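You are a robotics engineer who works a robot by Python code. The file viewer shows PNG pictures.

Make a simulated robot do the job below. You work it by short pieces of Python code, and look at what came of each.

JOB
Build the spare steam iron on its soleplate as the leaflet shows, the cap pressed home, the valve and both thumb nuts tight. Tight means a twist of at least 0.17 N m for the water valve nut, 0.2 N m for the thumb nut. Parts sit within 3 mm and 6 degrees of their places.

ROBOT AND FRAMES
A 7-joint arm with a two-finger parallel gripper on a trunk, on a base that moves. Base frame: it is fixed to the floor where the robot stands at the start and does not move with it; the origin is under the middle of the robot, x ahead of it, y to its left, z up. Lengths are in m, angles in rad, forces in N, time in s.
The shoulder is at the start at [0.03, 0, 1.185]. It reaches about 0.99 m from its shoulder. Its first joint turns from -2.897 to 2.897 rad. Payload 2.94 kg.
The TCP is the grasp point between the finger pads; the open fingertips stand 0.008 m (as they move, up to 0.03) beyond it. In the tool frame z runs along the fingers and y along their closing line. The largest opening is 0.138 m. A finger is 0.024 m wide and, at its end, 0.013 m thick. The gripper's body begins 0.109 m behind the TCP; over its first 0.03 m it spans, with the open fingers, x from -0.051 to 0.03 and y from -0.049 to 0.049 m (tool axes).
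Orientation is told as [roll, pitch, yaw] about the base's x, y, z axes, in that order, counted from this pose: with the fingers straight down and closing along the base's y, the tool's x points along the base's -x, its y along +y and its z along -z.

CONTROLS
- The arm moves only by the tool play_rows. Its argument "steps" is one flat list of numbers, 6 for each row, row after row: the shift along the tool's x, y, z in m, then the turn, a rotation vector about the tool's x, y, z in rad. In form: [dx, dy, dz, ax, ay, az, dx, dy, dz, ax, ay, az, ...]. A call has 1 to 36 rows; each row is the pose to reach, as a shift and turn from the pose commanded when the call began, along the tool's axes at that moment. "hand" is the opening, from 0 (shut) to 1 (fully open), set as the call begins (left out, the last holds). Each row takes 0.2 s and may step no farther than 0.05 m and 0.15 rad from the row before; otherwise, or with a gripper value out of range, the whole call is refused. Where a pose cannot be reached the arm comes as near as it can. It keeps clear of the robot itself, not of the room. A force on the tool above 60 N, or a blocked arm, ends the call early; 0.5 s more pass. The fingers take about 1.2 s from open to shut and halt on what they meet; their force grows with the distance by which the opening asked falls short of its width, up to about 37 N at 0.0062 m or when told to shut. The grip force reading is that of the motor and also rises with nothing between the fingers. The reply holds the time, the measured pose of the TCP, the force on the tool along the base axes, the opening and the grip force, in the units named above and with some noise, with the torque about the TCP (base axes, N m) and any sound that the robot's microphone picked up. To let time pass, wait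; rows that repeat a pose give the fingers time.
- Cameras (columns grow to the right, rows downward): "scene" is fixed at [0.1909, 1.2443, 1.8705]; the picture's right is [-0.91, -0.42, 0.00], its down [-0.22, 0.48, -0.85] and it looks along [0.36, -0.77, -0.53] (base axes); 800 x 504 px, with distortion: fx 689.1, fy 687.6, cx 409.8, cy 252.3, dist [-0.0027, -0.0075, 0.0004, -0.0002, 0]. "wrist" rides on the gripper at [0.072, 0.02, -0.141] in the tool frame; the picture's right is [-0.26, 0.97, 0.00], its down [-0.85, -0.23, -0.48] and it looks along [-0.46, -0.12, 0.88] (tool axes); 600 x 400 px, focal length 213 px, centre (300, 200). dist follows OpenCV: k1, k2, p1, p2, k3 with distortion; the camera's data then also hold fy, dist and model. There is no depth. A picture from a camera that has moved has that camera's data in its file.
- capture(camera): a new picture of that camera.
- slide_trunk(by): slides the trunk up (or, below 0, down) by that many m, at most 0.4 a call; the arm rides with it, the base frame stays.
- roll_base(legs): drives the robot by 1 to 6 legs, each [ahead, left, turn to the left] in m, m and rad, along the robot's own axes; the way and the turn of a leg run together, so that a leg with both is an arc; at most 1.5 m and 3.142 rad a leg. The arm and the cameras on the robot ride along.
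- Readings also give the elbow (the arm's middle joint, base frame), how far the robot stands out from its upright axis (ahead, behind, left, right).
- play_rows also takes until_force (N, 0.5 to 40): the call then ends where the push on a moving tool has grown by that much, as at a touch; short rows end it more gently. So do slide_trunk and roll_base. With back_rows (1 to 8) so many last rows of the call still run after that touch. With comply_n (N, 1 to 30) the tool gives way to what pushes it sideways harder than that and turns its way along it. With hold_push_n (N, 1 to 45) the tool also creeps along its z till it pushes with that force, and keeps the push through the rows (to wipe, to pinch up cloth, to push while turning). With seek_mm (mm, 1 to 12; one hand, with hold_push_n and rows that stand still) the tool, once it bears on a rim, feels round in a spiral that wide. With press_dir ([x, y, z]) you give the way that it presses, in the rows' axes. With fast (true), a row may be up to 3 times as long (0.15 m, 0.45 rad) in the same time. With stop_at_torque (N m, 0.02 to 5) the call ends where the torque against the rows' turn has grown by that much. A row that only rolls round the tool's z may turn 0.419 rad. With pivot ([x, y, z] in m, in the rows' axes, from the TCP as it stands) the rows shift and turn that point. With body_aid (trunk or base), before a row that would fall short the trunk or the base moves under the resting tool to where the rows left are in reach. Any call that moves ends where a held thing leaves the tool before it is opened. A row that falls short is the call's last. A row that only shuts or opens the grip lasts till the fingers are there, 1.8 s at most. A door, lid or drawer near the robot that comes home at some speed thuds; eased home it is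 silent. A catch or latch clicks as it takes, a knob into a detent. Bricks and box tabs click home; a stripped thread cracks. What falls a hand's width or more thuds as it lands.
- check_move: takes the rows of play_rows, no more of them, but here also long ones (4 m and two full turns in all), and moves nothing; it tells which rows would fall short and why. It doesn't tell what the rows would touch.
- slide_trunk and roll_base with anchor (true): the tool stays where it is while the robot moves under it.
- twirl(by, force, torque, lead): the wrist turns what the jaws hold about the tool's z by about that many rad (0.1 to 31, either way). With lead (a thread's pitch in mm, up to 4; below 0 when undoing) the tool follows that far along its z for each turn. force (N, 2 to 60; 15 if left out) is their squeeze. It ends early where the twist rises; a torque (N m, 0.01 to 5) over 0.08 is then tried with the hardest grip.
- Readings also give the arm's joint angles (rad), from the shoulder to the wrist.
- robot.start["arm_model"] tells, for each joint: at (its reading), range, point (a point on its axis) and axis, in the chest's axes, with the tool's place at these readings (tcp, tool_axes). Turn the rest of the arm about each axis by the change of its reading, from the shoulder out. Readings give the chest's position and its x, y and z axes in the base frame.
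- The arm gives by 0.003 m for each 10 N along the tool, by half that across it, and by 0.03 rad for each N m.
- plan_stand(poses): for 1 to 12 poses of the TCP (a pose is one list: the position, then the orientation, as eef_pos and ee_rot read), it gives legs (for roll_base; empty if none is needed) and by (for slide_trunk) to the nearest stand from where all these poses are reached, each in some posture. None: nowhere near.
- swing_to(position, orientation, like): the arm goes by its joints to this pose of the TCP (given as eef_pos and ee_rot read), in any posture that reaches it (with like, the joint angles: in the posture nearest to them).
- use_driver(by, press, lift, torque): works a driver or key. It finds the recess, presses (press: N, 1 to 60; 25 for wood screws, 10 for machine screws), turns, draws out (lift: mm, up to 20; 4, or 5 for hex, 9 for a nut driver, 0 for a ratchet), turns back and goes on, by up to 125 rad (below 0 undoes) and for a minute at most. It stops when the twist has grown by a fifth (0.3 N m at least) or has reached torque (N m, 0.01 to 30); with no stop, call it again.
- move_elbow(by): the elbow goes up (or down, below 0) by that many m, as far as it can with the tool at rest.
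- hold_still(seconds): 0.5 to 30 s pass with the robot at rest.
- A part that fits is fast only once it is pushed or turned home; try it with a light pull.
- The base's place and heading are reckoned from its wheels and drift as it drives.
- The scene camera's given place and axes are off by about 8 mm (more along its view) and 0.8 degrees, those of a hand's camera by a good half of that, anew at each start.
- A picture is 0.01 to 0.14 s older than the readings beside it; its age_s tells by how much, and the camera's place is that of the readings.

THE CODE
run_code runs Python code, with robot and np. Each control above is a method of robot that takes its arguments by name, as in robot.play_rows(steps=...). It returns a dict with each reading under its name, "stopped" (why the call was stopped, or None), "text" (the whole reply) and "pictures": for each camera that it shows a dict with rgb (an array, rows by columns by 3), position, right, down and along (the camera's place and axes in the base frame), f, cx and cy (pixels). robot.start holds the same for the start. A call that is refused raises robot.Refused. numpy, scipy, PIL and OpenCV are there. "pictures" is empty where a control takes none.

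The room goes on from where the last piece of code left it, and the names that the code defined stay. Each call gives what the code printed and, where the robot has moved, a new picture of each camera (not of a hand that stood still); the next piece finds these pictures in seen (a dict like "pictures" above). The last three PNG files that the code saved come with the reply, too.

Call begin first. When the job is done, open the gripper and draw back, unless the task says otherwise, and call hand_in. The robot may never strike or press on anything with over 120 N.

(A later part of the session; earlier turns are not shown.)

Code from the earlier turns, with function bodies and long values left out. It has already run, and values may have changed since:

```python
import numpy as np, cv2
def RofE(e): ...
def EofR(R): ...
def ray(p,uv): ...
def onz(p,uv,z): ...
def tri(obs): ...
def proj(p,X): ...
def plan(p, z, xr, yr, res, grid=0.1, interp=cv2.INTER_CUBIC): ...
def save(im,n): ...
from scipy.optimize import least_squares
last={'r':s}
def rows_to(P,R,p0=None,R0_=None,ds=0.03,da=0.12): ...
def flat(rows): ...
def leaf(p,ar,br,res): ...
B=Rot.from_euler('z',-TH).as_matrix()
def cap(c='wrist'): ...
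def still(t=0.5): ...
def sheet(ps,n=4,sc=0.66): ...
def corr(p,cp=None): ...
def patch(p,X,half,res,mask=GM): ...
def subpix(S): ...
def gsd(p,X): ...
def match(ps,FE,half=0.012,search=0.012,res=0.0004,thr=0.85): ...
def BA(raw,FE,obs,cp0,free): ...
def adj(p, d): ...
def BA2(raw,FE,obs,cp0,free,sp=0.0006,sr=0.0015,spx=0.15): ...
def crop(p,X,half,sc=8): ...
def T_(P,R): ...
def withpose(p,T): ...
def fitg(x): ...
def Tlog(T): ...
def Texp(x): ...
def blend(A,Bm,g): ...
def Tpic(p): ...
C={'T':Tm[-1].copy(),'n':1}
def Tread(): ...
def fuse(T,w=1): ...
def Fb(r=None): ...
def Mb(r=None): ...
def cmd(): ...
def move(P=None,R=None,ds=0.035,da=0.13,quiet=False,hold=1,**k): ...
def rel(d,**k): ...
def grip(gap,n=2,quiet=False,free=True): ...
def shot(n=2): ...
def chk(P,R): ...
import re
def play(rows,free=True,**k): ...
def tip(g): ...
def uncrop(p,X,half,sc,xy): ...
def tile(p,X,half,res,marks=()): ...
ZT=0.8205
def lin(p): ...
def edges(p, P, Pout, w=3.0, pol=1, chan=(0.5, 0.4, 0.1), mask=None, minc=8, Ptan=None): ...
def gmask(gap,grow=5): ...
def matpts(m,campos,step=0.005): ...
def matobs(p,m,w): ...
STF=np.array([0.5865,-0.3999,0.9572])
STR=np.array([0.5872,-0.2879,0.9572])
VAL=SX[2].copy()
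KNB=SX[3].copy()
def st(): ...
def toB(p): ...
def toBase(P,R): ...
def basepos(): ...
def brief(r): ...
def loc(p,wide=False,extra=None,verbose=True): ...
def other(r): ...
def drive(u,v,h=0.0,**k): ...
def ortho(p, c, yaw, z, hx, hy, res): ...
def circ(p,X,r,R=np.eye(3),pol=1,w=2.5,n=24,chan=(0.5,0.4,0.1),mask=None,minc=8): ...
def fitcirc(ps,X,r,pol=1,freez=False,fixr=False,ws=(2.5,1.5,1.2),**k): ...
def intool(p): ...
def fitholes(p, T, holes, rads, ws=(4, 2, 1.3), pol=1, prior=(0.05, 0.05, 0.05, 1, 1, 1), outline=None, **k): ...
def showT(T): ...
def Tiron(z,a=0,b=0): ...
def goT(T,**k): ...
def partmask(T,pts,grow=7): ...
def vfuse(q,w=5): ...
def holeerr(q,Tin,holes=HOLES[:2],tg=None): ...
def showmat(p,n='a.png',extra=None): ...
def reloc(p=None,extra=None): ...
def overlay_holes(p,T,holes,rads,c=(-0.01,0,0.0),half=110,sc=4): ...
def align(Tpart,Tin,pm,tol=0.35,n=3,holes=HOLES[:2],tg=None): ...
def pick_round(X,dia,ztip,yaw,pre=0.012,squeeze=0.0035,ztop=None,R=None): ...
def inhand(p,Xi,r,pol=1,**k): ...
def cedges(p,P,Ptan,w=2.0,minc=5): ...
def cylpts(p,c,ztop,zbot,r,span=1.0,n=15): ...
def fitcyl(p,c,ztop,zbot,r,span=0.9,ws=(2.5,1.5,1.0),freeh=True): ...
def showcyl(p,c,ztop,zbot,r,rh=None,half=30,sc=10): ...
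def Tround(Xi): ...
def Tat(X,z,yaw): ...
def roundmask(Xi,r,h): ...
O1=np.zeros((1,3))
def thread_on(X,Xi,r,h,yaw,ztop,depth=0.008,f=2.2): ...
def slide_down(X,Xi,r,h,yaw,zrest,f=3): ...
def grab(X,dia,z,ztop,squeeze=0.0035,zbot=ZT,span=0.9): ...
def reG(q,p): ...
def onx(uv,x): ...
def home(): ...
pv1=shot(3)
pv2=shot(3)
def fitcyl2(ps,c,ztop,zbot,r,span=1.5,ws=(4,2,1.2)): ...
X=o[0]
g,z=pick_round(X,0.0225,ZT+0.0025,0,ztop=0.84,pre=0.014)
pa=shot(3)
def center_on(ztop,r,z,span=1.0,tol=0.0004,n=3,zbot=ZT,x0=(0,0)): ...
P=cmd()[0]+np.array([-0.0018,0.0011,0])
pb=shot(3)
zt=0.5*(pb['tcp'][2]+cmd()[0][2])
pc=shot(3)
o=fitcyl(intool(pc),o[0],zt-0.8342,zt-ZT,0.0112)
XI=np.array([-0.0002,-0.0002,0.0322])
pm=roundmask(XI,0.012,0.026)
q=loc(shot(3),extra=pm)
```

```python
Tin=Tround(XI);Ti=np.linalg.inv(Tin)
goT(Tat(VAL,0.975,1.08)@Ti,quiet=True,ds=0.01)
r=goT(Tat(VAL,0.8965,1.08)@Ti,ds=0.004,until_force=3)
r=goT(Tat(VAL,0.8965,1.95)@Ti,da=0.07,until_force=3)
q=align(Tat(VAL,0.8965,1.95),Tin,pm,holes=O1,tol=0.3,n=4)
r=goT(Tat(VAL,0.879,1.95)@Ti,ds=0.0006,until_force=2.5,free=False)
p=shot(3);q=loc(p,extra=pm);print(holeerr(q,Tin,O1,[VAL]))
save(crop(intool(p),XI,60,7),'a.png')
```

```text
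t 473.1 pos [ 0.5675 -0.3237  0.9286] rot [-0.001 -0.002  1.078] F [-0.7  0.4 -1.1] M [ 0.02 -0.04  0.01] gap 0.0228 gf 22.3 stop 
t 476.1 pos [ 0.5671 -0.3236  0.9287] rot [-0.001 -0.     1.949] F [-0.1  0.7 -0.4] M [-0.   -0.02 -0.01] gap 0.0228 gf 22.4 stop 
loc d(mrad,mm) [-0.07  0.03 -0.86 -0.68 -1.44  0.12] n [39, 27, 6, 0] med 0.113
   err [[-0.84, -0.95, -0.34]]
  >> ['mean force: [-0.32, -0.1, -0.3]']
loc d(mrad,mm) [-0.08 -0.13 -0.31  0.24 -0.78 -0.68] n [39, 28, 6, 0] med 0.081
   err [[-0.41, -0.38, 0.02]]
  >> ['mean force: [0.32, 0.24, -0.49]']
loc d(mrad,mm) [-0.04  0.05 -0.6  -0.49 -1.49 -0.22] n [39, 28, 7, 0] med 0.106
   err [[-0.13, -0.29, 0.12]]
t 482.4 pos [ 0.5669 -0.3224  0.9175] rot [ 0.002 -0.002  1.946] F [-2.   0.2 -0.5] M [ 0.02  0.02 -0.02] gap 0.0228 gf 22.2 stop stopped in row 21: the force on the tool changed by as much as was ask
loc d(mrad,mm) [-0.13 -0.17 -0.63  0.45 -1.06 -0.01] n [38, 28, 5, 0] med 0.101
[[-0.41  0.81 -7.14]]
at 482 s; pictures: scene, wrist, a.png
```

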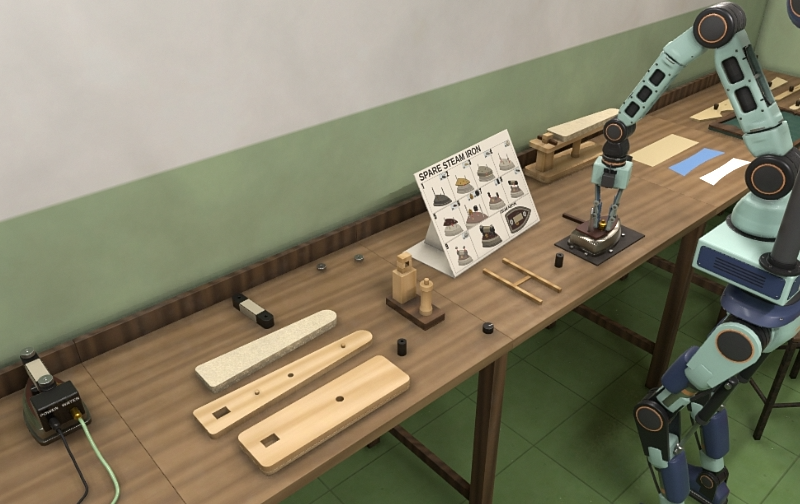

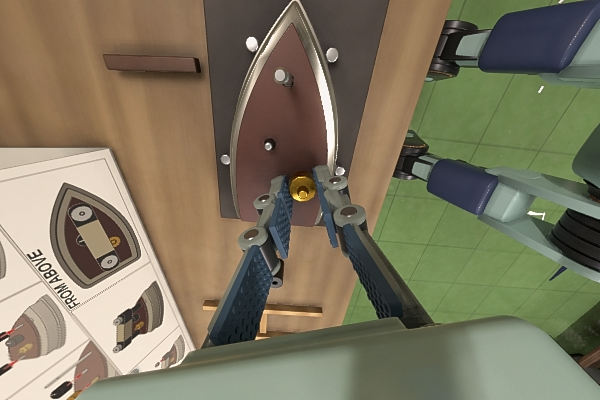

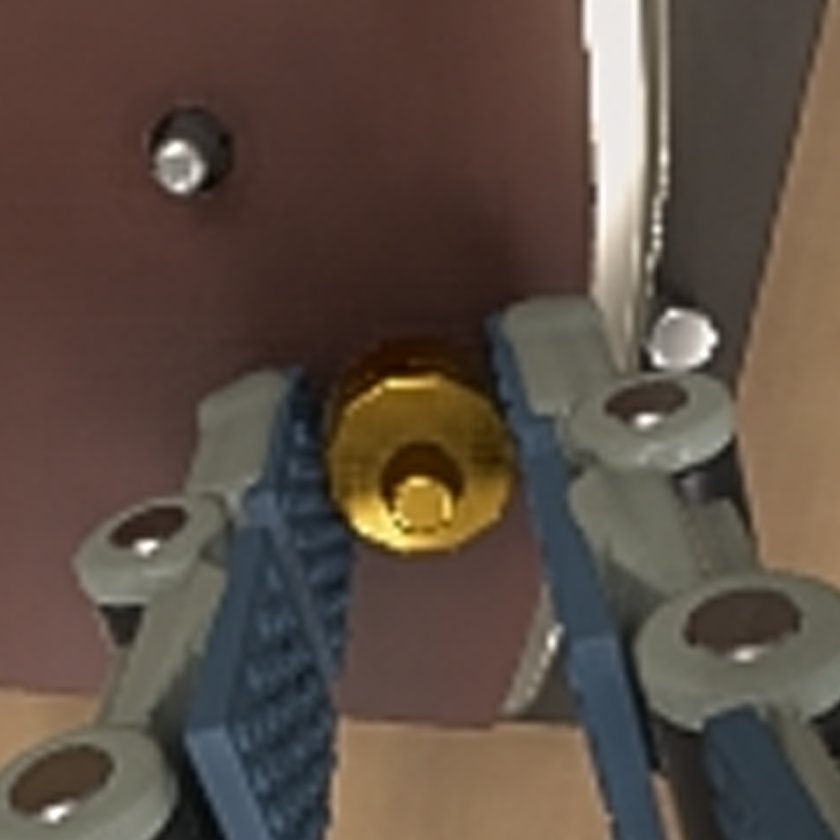

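```python
r=still(1.0);brief(r);print(r['text'].split('\n')[-1])
r=play([np.zeros(6)]*5,hold_push_n=4.0);brief(r)
def where(tag=''):
    p=shot(2);q=loc(p,extra=pm,verbose=False);e=holeerr(q,Tin,O1,[np.r_[VAL[:2],0.880]])[0]
    print(tag,'nut bottom vs plate (mm)',e,'yaw',round(EofR(q['R'])[2],3),'F',np.round(Fb(),1),'M',np.round(Mb(),2),'gap',last['r']['finger_gap']);return p,q
p,q=where()
rows=[np.r_[0,0,0,0,0,1.75*(i+1)/14] for i in range(14)]
r=play(rows,hold_push_n=4.0,stop_at_torque=0.12);brief(r)
p2,q=where()
save(np.hstack([crop(intool(x),XI,60,7) for x in(p,p2)]),'a.png')
```

```text
t 483.4 pos [ 0.5669 -0.3224  0.9176] rot [ 0.002 -0.002  1.946] F [-1.4 -0.3 -0.5] M [0.01 0.03 0.  ] gap 0.0228 gf 22.2 stop 
chest axes: [[0.9196, -0.3928, 0.0001], [0.3928, 0.9196, 0.0], [-0.0001, 0.0001, 1.0]]
  >> ['mean force: [-1.52, 2.39, 2.97]']
t 484.6 pos [ 0.5669 -0.3225  0.9176] rot [ 0.002 -0.002  1.946] F [-3.3  1.1  2. ] M [ 0.02  0.04 -0.03] gap 0.0228 gf 22.7 stop 
 nut bottom vs plate (mm) [-0.39  0.86  5.31] yaw 1.946 F [-3.3  1.1  2. ] M [ 0.02  0.04 -0.03] gap 0.0228
t 487.8 pos [ 0.5685 -0.3228  0.917 ] rot [ 0.001 -0.003  0.199] F [-0.8  0.1  3.6] M [0.   0.04 0.03] gap 0.0228 gf 22.2 stop 
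 nut bottom vs plate (mm) [1.28 0.32 4.68] yaw 0.2 F [-0.8  0.1  3.6] M [0.   0.04 0.03] gap 0.0228
at 488 s; pictures: scene, wrist, a.png
```

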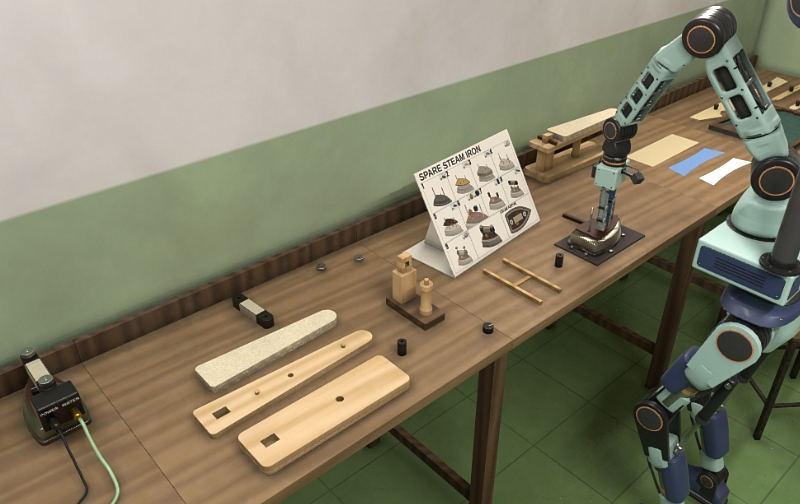

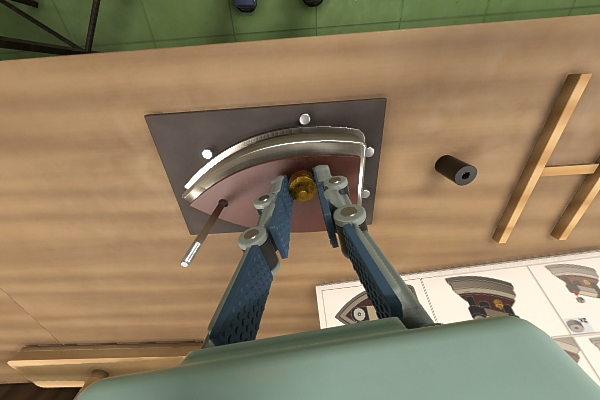

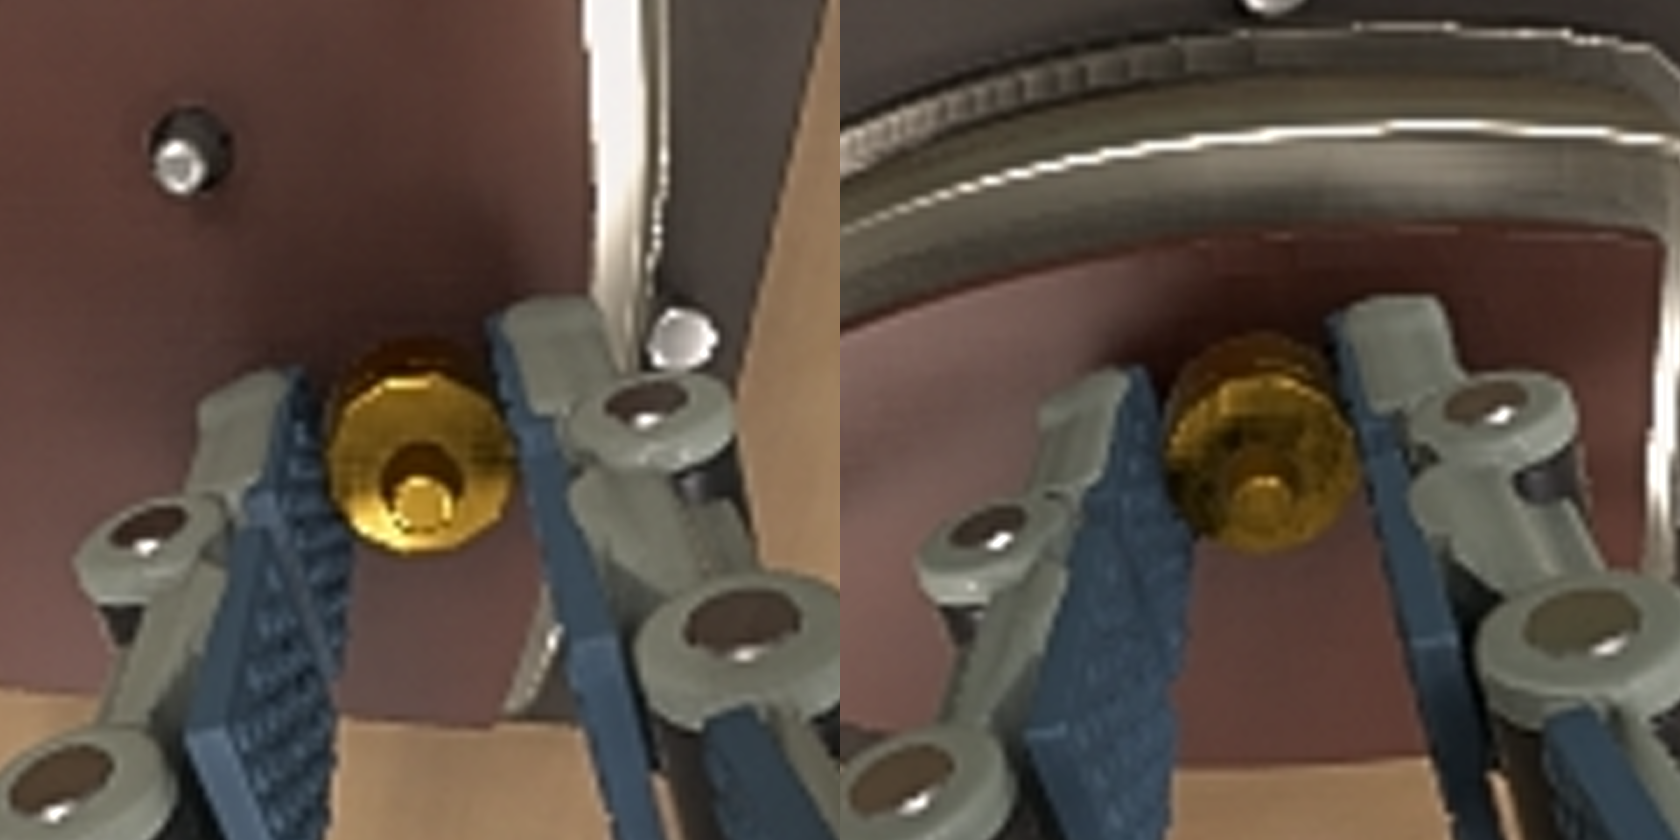

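```python
def vstroke(zb,Y0=1.95,dY=1.75,tq=0.10,gap=0.018,push=3.0,da=0.125,X=VAL,opengap=0.030):
    grip(opengap,n=2,quiet=True)
    q=loc(shot(2),extra=pm,verbose=False);C['T']=T_(q['tcp'],q['R']);C['n']=4
    r=move([X[0],X[1],zb+0.0322],[0,0,Y0],da=0.13,until_force=4,quiet=True,free=False,hold=1)
    if r['stopped']: return None
    q=loc(shot(2),extra=pm,verbose=False);e=q['tcp']-[X[0],X[1],zb+0.0322]
    if np.abs(e[:2]).max()>0.0007:
        vfuse(q,6);move([X[0],X[1],zb+0.0322],[0,0,Y0],quiet=True,free=False,hold=1)
    grip(gap,n=3,quiet=True)
    q0=loc(shot(2),extra=pm,verbose=False);F0=Fb()
    n=int(np.ceil(dY/da))
    r=play([np.r_[0,0,0,0,0,dY*(i+1)/n] for i in range(n)],hold_push_n=push,stop_at_torque=tq)
    q1=loc(shot(2),extra=pm,verbose=False)
    dz=q1['tcp'][2]-q0['tcp'][2]
    print('start off',np.round((q0['tcp']-X)[:2]*1000,2),'F0',F0.round(1),'z0',q0['tcp'][2].round(4),'z1',q1['tcp'][2].round(4),'turn',round(EofR(q0['R'])[2]-EofR(q1['R'])[2],2),'F',Fb().round(1),'M',Mb().round(2),'gap',r['finger_gap'],r['stopped'])
    return r,q0,q1
_play=play
def play(rows,free=True,**k):
    import io,contextlib
    b=io.StringIO()
    with contextlib.redirect_stdout(b): r=_play(rows,free,**k)
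    t=b.getvalue()
    if t and not re.fullmatch(r"\s*>> \['mean force: \[[^\]]*\]'\]\s*",t): print(t,end='')
    return r
zb=0.8847
for i in range(3):
    o=vstroke(zb)
    if o is None or o[0]['stopped']: break
    zb-=0.0005
save(crop(o[2],[VAL[0],VAL[1],0.89],60,7),'a.png')
```

```text
start off [-0.23  0.18] F0 [-0.7 -1.5  0.3] z0 0.9166 z1 0.9161 turn 1.75 F [0.7 0.4 3.5] M [-0.01 -0.06  0.04] gap 0.0228 None
start off [ 0.05 -0.04] F0 [ 0.5  0.1 -0.4] z0 0.9164 z1 0.9158 turn 1.75 F [-1.4  1.2  3.9] M [-0.06 -0.01  0.03] gap 0.0226 None
start off [-0.25 -0.47] F0 [-1.3 -2.  -0.5] z0 0.9151 z1 0.9146 turn 1.74 F [-2.  -3.3  2.5] M [ 0.02  0.02 -0.01] gap 0.0227 None
at 514 s; pictures: scene, wrist, a.png
```

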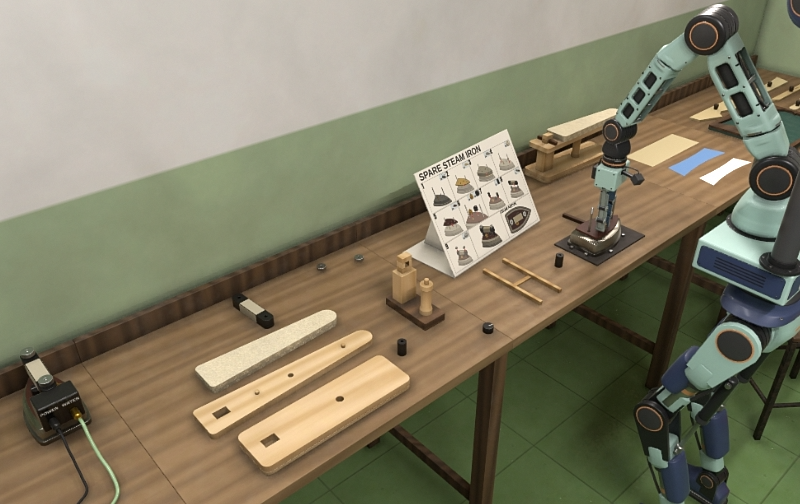

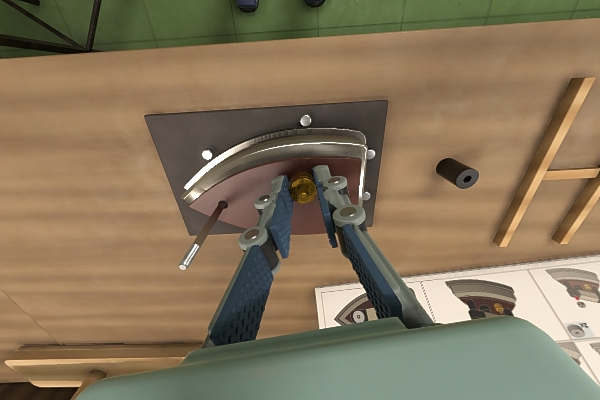

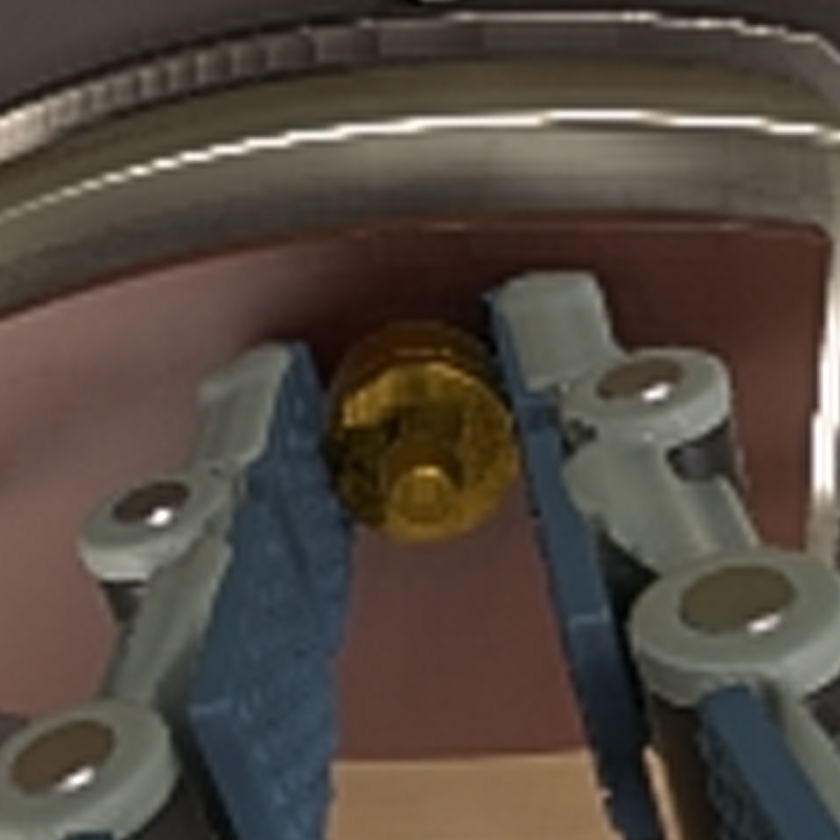

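```python
def meanF(t=0.8):
    r=play([np.zeros(6)]*int(t/0.2+0.5),free=False);m=re.search(r'mean force: \[([^\]]*)\]',r['text'])
    return B@np.array([float(x) for x in m.group(1).split(',')]) if m else Fb()
z0=loc(shot(2),extra=pm,verbose=False)['tcp'][2]
for i in range(3):
    play([np.r_[0,0,-0.0008,0,0,0]]*2,free=False);F=meanF();print(F.round(1),round((loc(shot(2),extra=pm,verbose=False)['tcp'][2]-z0)*1000,2))
play([np.r_[0,0,0.0016,0,0,0]]*2,free=False);print(meanF().round(1))
```

```text
[-2.3 -2.6  2.8] 0.02
[-0.5 -0.7 -0.1] 0.04
[-1.4 -2.1 -0. ] 0.04
[-1.6 -1.9  0.2]
at 520 s; pictures: scene, wrist
```

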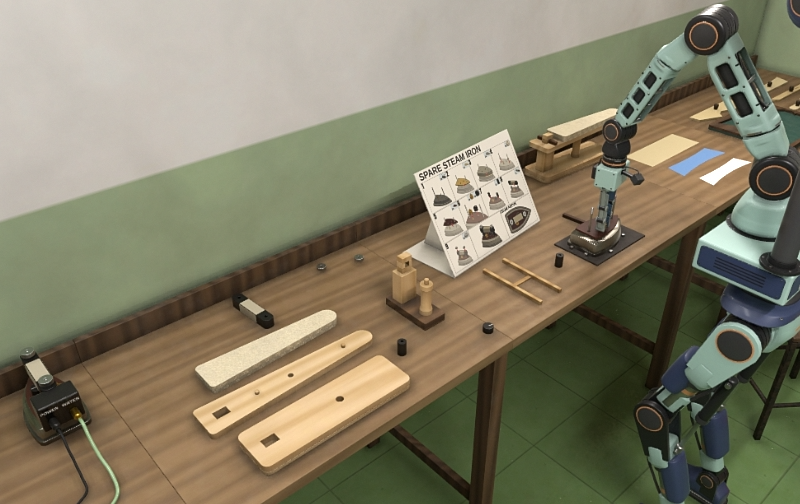

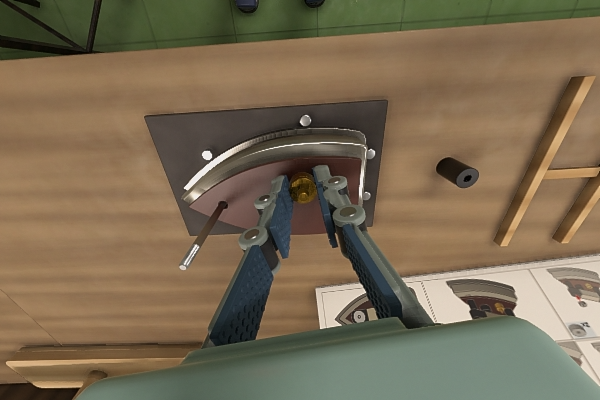

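```python
def nut_h(q,X=VAL,h=0.0137,r=0.0112,z0=0.883):
    z=z0
    for w in (2.5,1.5,1):
        P,Tn=cylpts(q,X,z+h,z,r,0.8);P=P[15:];Tn=Tn[15:];uv,n,ok=cedges(q,P,Tn,w)
        f=lambda y:((proj(q,cylpts(q,X,y[0]+h,y[0],r,0.8)[0][15:])-uv)*n).sum(1)[ok]
        z=least_squares(f,[z],loss='cauchy',f_scale=0.3,x_scale=0.001).x[0]
    return round(z,4)
print('before',nut_h(o[2]))
zb=0.8826
for i in range(4):
    o=vstroke(zb)
    if o is None: break
    print('   nut z',nut_h(o[2],z0=zb))
    if o[0]['stopped']: break
    zb-=0.0005
```

```text
before 0.8856
start off [-0.1  -0.77] F0 [-0.4  0.2 -0.5] z0 0.9144 z1 0.9138 turn 1.75 F [-0.7  0.3  3. ] M [-0.    0.01  0.04] gap 0.0228 None
   nut z 0.8854
start off [ 0.09 -0.74] F0 [-0.6 -0.6  0. ] z0 0.9145 z1 0.9139 turn 1.74 F [-3.7  0.2  3.7] M [-0.04  0.05 -0.01] gap 0.0231 None
   nut z 0.885
start off [ 0.03 -0.54] F0 [-0.7  0.2 -0.2] z0 0.9126 z1 0.912 turn 1.75 F [-1.6  0.7  3.1] M [ 0.03 -0.01  0.  ] gap 0.0224 None
   nut z 0.8847
start off [-0.27 -0.02] F0 [-0.1 -0.7  0.1] z0 0.9131 z1 0.9124 turn 1.75 F [-0.4  0.2  3.5] M [0.02 0.04 0.03] gap 0.0225 None
   nut z 0.8841
at 555 s; pictures: scene, wrist
```

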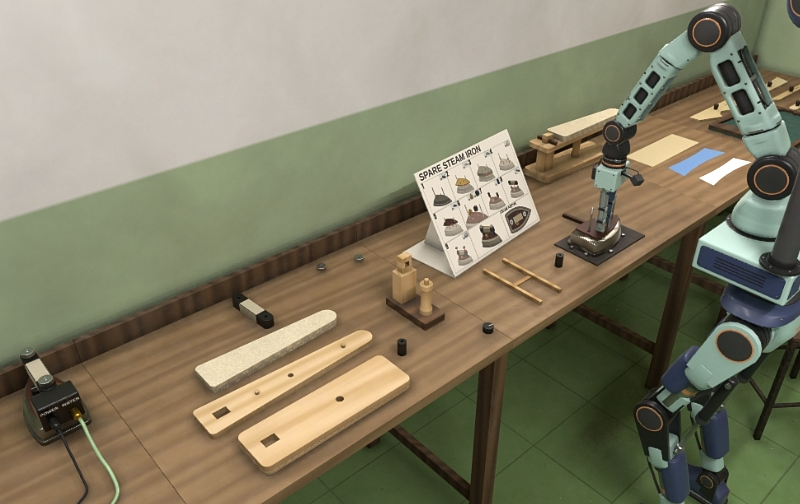

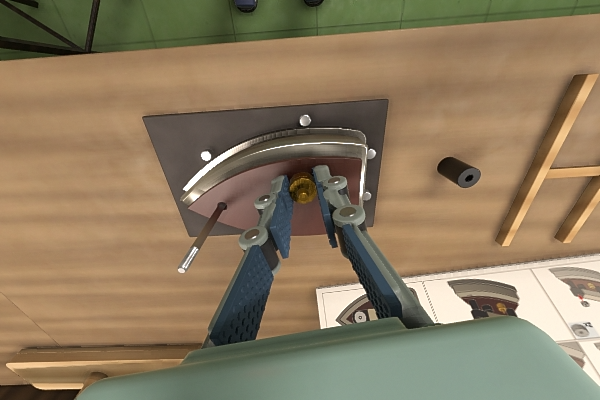

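```python
zb=0.8815
for i in range(10):
    o=vstroke(zb)
    if o is None: break
    print('   nut z',nut_h(o[2],z0=0.883))
    if o[0]['stopped']: break
```

```text
start off [-0.   -0.74] F0 [ 0.4 -0.   0.8] z0 0.914 z1 0.9135 turn 1.75 F [-3.7 -0.2  2.5] M [-0.05  0.02  0.01] gap 0.0225 None
   nut z 0.8837
start off [-0.43  0.06] F0 [-0.   0.8  0.4] z0 0.9136 z1 0.9129 turn 1.75 F [-0.  -1.   2.3] M [ 0.    0.02 -0.01] gap 0.0232 None
   nut z 0.8833
start off [-0.21 -0.14] F0 [-1.5 -1.2 -0.4] z0 0.9137 z1 0.9132 turn 1.75 F [-0.7  0.1  3.4] M [0.02 0.04 0.02] gap 0.023 None
   nut z 0.8832
start off [-0.12  0.12] F0 [-0.1 -0.5  0.2] z0 0.9138 z1 0.9133 turn 1.75 F [-0.4 -0.3  3. ] M [0.02 0.02 0.03] gap 0.023 None
   nut z 0.8829
start off [-0.2  -0.53] F0 [-0.2 -0.4  0.5] z0 0.9141 z1 0.9136 turn 1.75 F [-0.5 -0.1  3.8] M [-0.01  0.02  0.04] gap 0.0224 None
   nut z 0.8826
start off [-0.43  0.36] F0 [0.3 0.1 3.5] z0 0.914 z1 0.9134 turn 1.01 F [ 2.2  0.4 -0.6] M [0.   0.04 0.04] gap 0.0229 stopped in row 10: the torque grew by the amount asked; the commanded pose is now the measured one
   nut z 0.8821
at 608 s; pictures: scene, wrist
```

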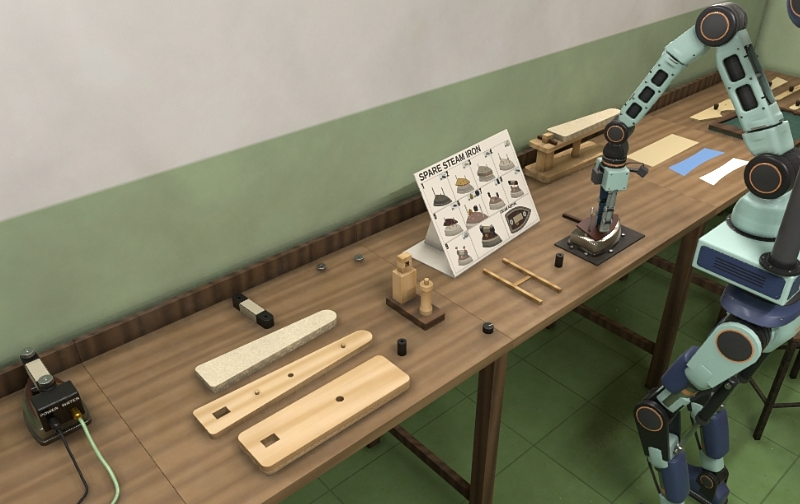

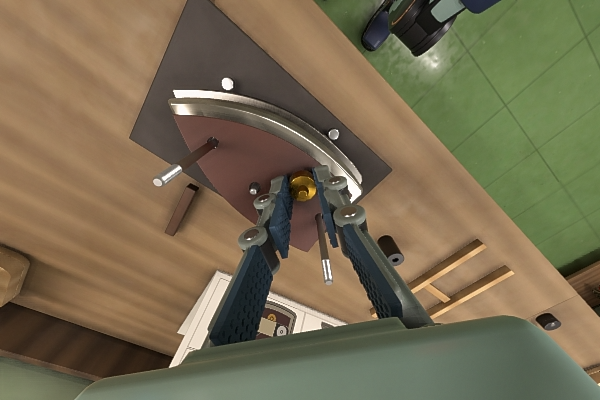

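```python
def meanM(n=4):
    M=[];F=[]
    for i in range(n):
        r=play([np.zeros(6)],free=False);M.append(Mb());F.append(Fb())
    return np.mean(M,0),np.mean(F,0)
def tighten(target,step=0.025,nmax=20):
    y0=EofR(st()[1])[2];log=[]
    for i in range(nmax):
        r=play([np.r_[0,0,0,0,0,step]]*2,free=False)
        M,F=meanM(3);log.append(M[2])
        print(i,'turned',round(((y0-EofR(st()[1])[2])+np.pi)%(2*np.pi)-np.pi,3),'M',M.round(3),'F',F.round(1),'gap',r['finger_gap'])
        if M[2]>=target: break
    return log
grip(0.012,n=3)
print(meanM())
log=tighten(0.25,nmax=14)
```

```text
t 612.4 pos [ 0.5694 -0.3224  0.9148] rot [ 0.003 -0.002  0.945] F [-0.7  0.3  3.9] M [ 0.06 -0.02  0.02] gap 0.0229 gf 35.9 stop 
(array([ 0.0358, -0.0008, -0.0025]), array([ 0.1844, -0.1107,  0.65  ]))
0 turned 0.026 M [-0.028  0.031  0.01 ] F [0.2 0.1 1. ] gap 0.0229
1 turned 0.052 M [ 0.004 -0.009  0.027] F [0.1 0.1 2.4] gap 0.0229
2 turned 0.074 M [-0.022  0.041  0.017] F [-0.5  0.5  1.2] gap 0.0229
3 turned 0.101 M [0.004 0.049 0.007] F [ 0.7 -0.2 -0.4] gap 0.0229
4 turned 0.126 M [-0.009  0.054  0.007] F [1.5 0.2 0. ] gap 0.0229
5 turned 0.152 M [-0.026 -0.058  0.01 ] F [-0.8  0.1  4.3] gap 0.0229
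6 turned 0.176 M [-0.018 -0.001  0.01 ] F [-0.2 -0.3  1.2] gap 0.0229
7 turned 0.203 M [-0.022  0.027 -0.01 ] F [ 0.1 -0.   1.5] gap 0.0229
8 turned 0.226 M [-0.022  0.001  0.053] F [ 0.5  0.  -0.4] gap 0.0229
9 turned 0.25 M [-0.022 -0.017  0.053] F [0.6 0.3 0.2] gap 0.0229
10 turned 0.277 M [ 0.016 -0.011  0.05 ] F [-0.2 -0.4 -0.4] gap 0.0229
11 turned 0.301 M [-0.009  0.003  0.04 ] F [-0.1  0.5  0. ] gap 0.0229
12 turned 0.325 M [-0.005 -0.013  0.047] F [-0.5 -0.8  0. ] gap 0.0229
13 turned 0.351 M [-0.018 -0.008  0.057] F [-0.9 -0.8 -0. ] gap 0.0229
at 634 s; pictures: scene, wrist
```

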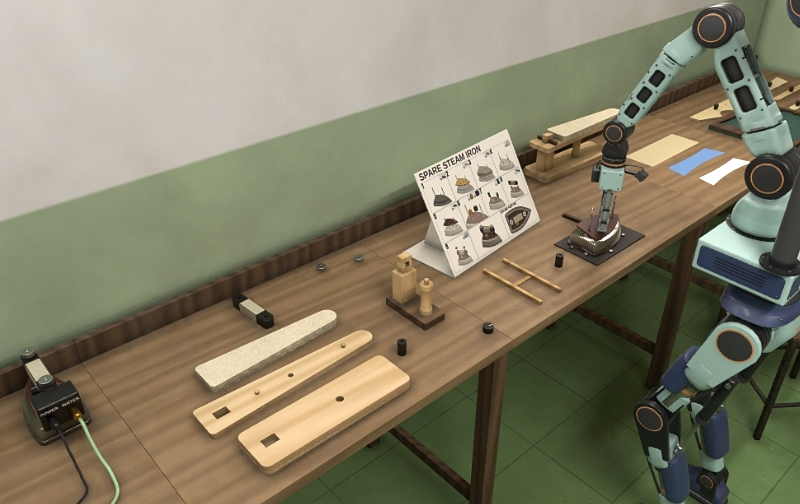

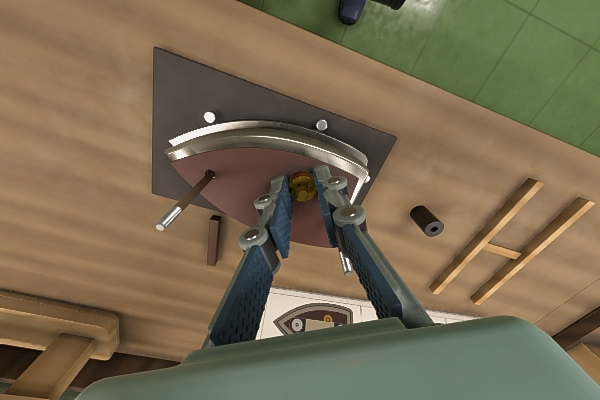

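```python
o=vstroke(0.8815,tq=0.18,gap=0.012,push=2.0,da=0.05)
print('   nut z',nut_h(o[2],z0=0.883));print(o[0]['text'])
print(meanM())
```

```text
t 636.0 pos [ 0.569  -0.3243  0.915 ] rot [0.001 0.002 0.792] F [-0.2  0.4  0.8] M [ 0.03 -0.04 -0.01] gap 0.0297 gf 0.0 stop stopped in row 4: the force on the tool changed by as much as was aske
Traceback (most recent call last):
  File "code66", line 3, in <module>
    print('   nut z',nut_h(o[2],z0=0.883));print(o[0]['text'])
                           ~^^^
TypeError: 'NoneType' object is not subscriptable
at 636 s; pictures: scene, wrist
```

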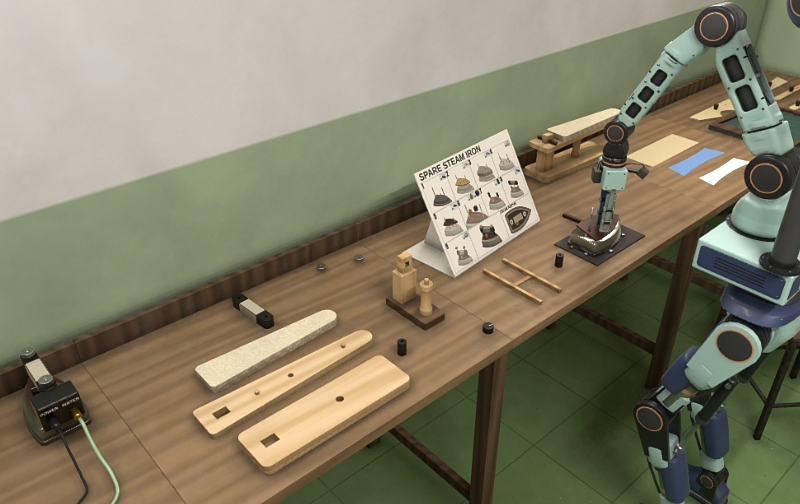

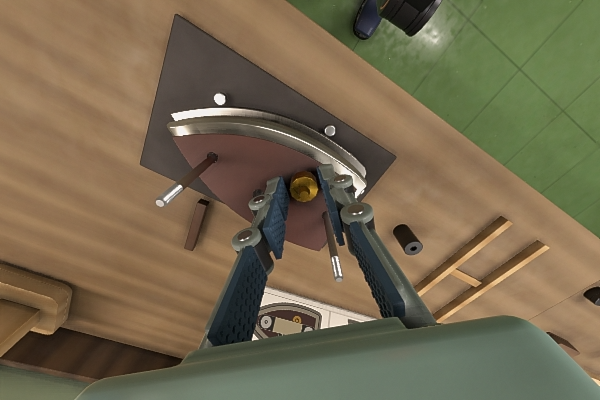

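```python
p=shot(3);q=loc(p,extra=pm);print(q['tcp']-VAL);C['T']=T_(q['tcp'],q['R']);C['n']=4
sc_=cap('scene')
save(np.hstack([crop(q,[VAL[0],VAL[1],0.89],60,7),cv2.resize(sc_['rgb'][180:270,555:645],(840,840),interpolation=cv2.INTER_CUBIC)]),'a.png')
for y in (0.82,0.86,0.9,0.96,1.05,1.2):
    r=move([VAL[0],VAL[1],0.9145],[0,0,y],da=0.02,until_force=3,quiet=True,free=False)
    print(y,Fb().round(1),Mb().round(2),r['stopped'])
    if r['stopped']:break
```

```text
loc d(mrad,mm) [-0.07  0.2   0.13 -0.25 -0.26 -0.49] n [14, 44, 9, 26] med 0.036
[ 0.0004 -0.0007  0.0219]
0.82 [-1.   0.8  0.4] [ 0.03 -0.01 -0.01] None
0.86 [-0.9 -0.5  2.6] [-0.02 -0.03 -0.01] None
0.9 [-0.4 -0.2 -0.5] [ 0.02 -0.02  0.02] None
0.96 [-0.7 -0.5  2.4] [-0.02 -0.05 -0.02] None
t 641.2 pos [ 0.5683 -0.3216  0.9146] rot [-0.001 -0.001  0.98 ] F [ 0.   1.  -0.1] M [-0.03 -0.03  0.02] gap 0.0297 gf 0.1 stop stopped in row 3: the force on the tool changed by as much as was aske
1.05 [ 0.   1.  -0.1] [-0.03 -0.03  0.02] stopped in row 3: the force on the tool changed by as much as was asked; the commanded pose now lies on the row's line, as far along as the tool got
at 641 s; pictures: scene, wrist, a.png
```

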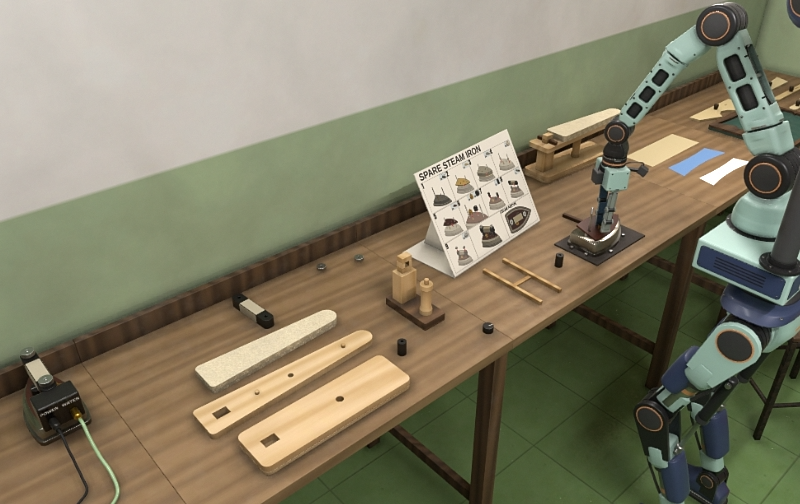

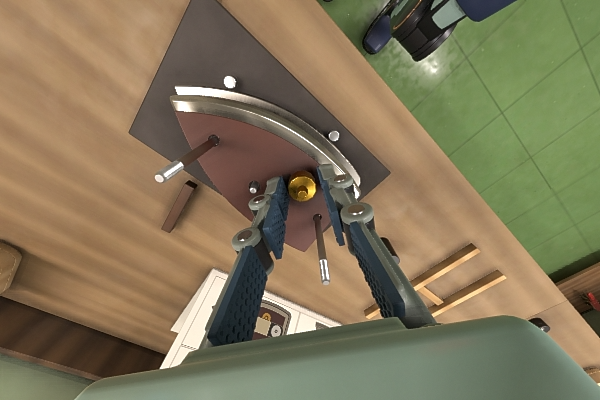

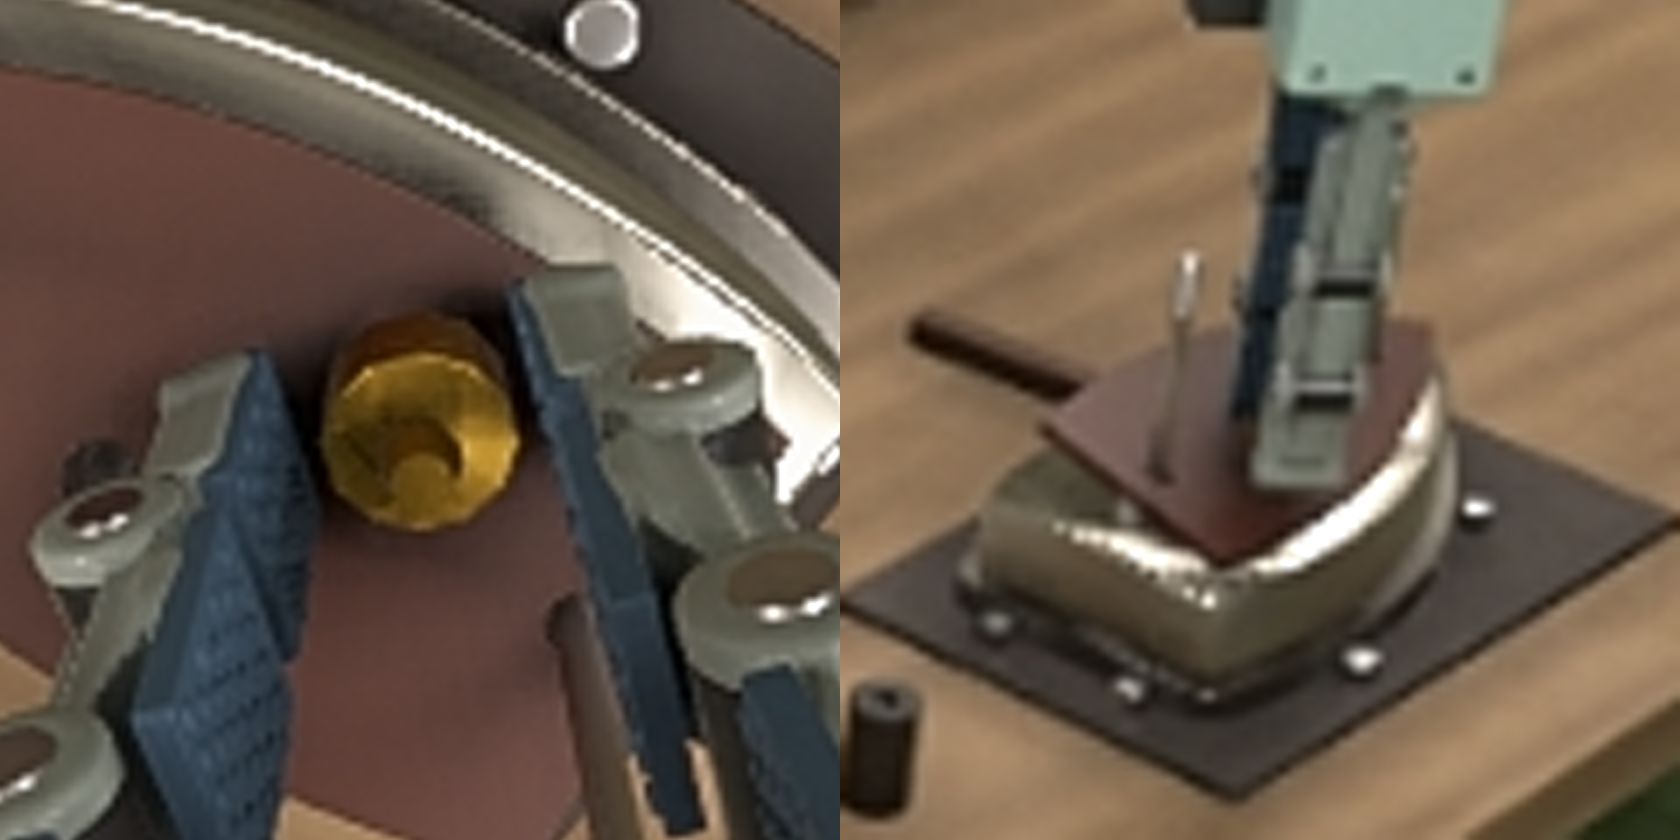

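```python
move([VAL[0],VAL[1],1.0],ds=0.008,quiet=True)
grip(0.1382,n=1,quiet=True)
V=[]
for P,e_ in [([0.59,-0.36,1.0],[0,0,1.57]),([0.585,-0.34,0.99],[0,0,0]),([0.59,-0.29,0.99],[0,0,-1.57]),([0.59,-0.20,0.94],[0,-0.6,-1.57])]:
    move(P,e_,quiet=True,hold=2);q=loc(shot(3));vfuse(q);V.append(q)
sc_=cap('scene')
save(np.vstack([np.hstack([crop(x,[0.586,-0.335,0.875],90,5) for x in V[:2]]),np.hstack([crop(x,[0.586,-0.335,0.875],90,5) for x in V[2:]])]),'a.png')
save(cv2.resize(sc_['rgb'][180:270,555:645],(840,840),interpolation=cv2.INTER_CUBIC),'b.png')
```

```text
loc d(mrad,mm) [-0.3   0.18 -0.77 -0.18 -0.09 -0.35] n [44, 44, 19, 26] med 0.062
loc d(mrad,mm) [-0.14  0.   -2.35  0.21  0.14  0.33] n [44, 44, 26, 26] med 0.063
loc d(mrad,mm) [ 0.17 -0.01 -2.17  0.02 -0.21  0.13] n [44, 44, 26, 24] med 0.07
loc d(mrad,mm) [ 0.07 -0.1  -1.09  0.2  -0.01  0.65] n [44, 44, 26, 5] med 0.073
at 655 s; pictures: scene, wrist, a.png, b.png
```

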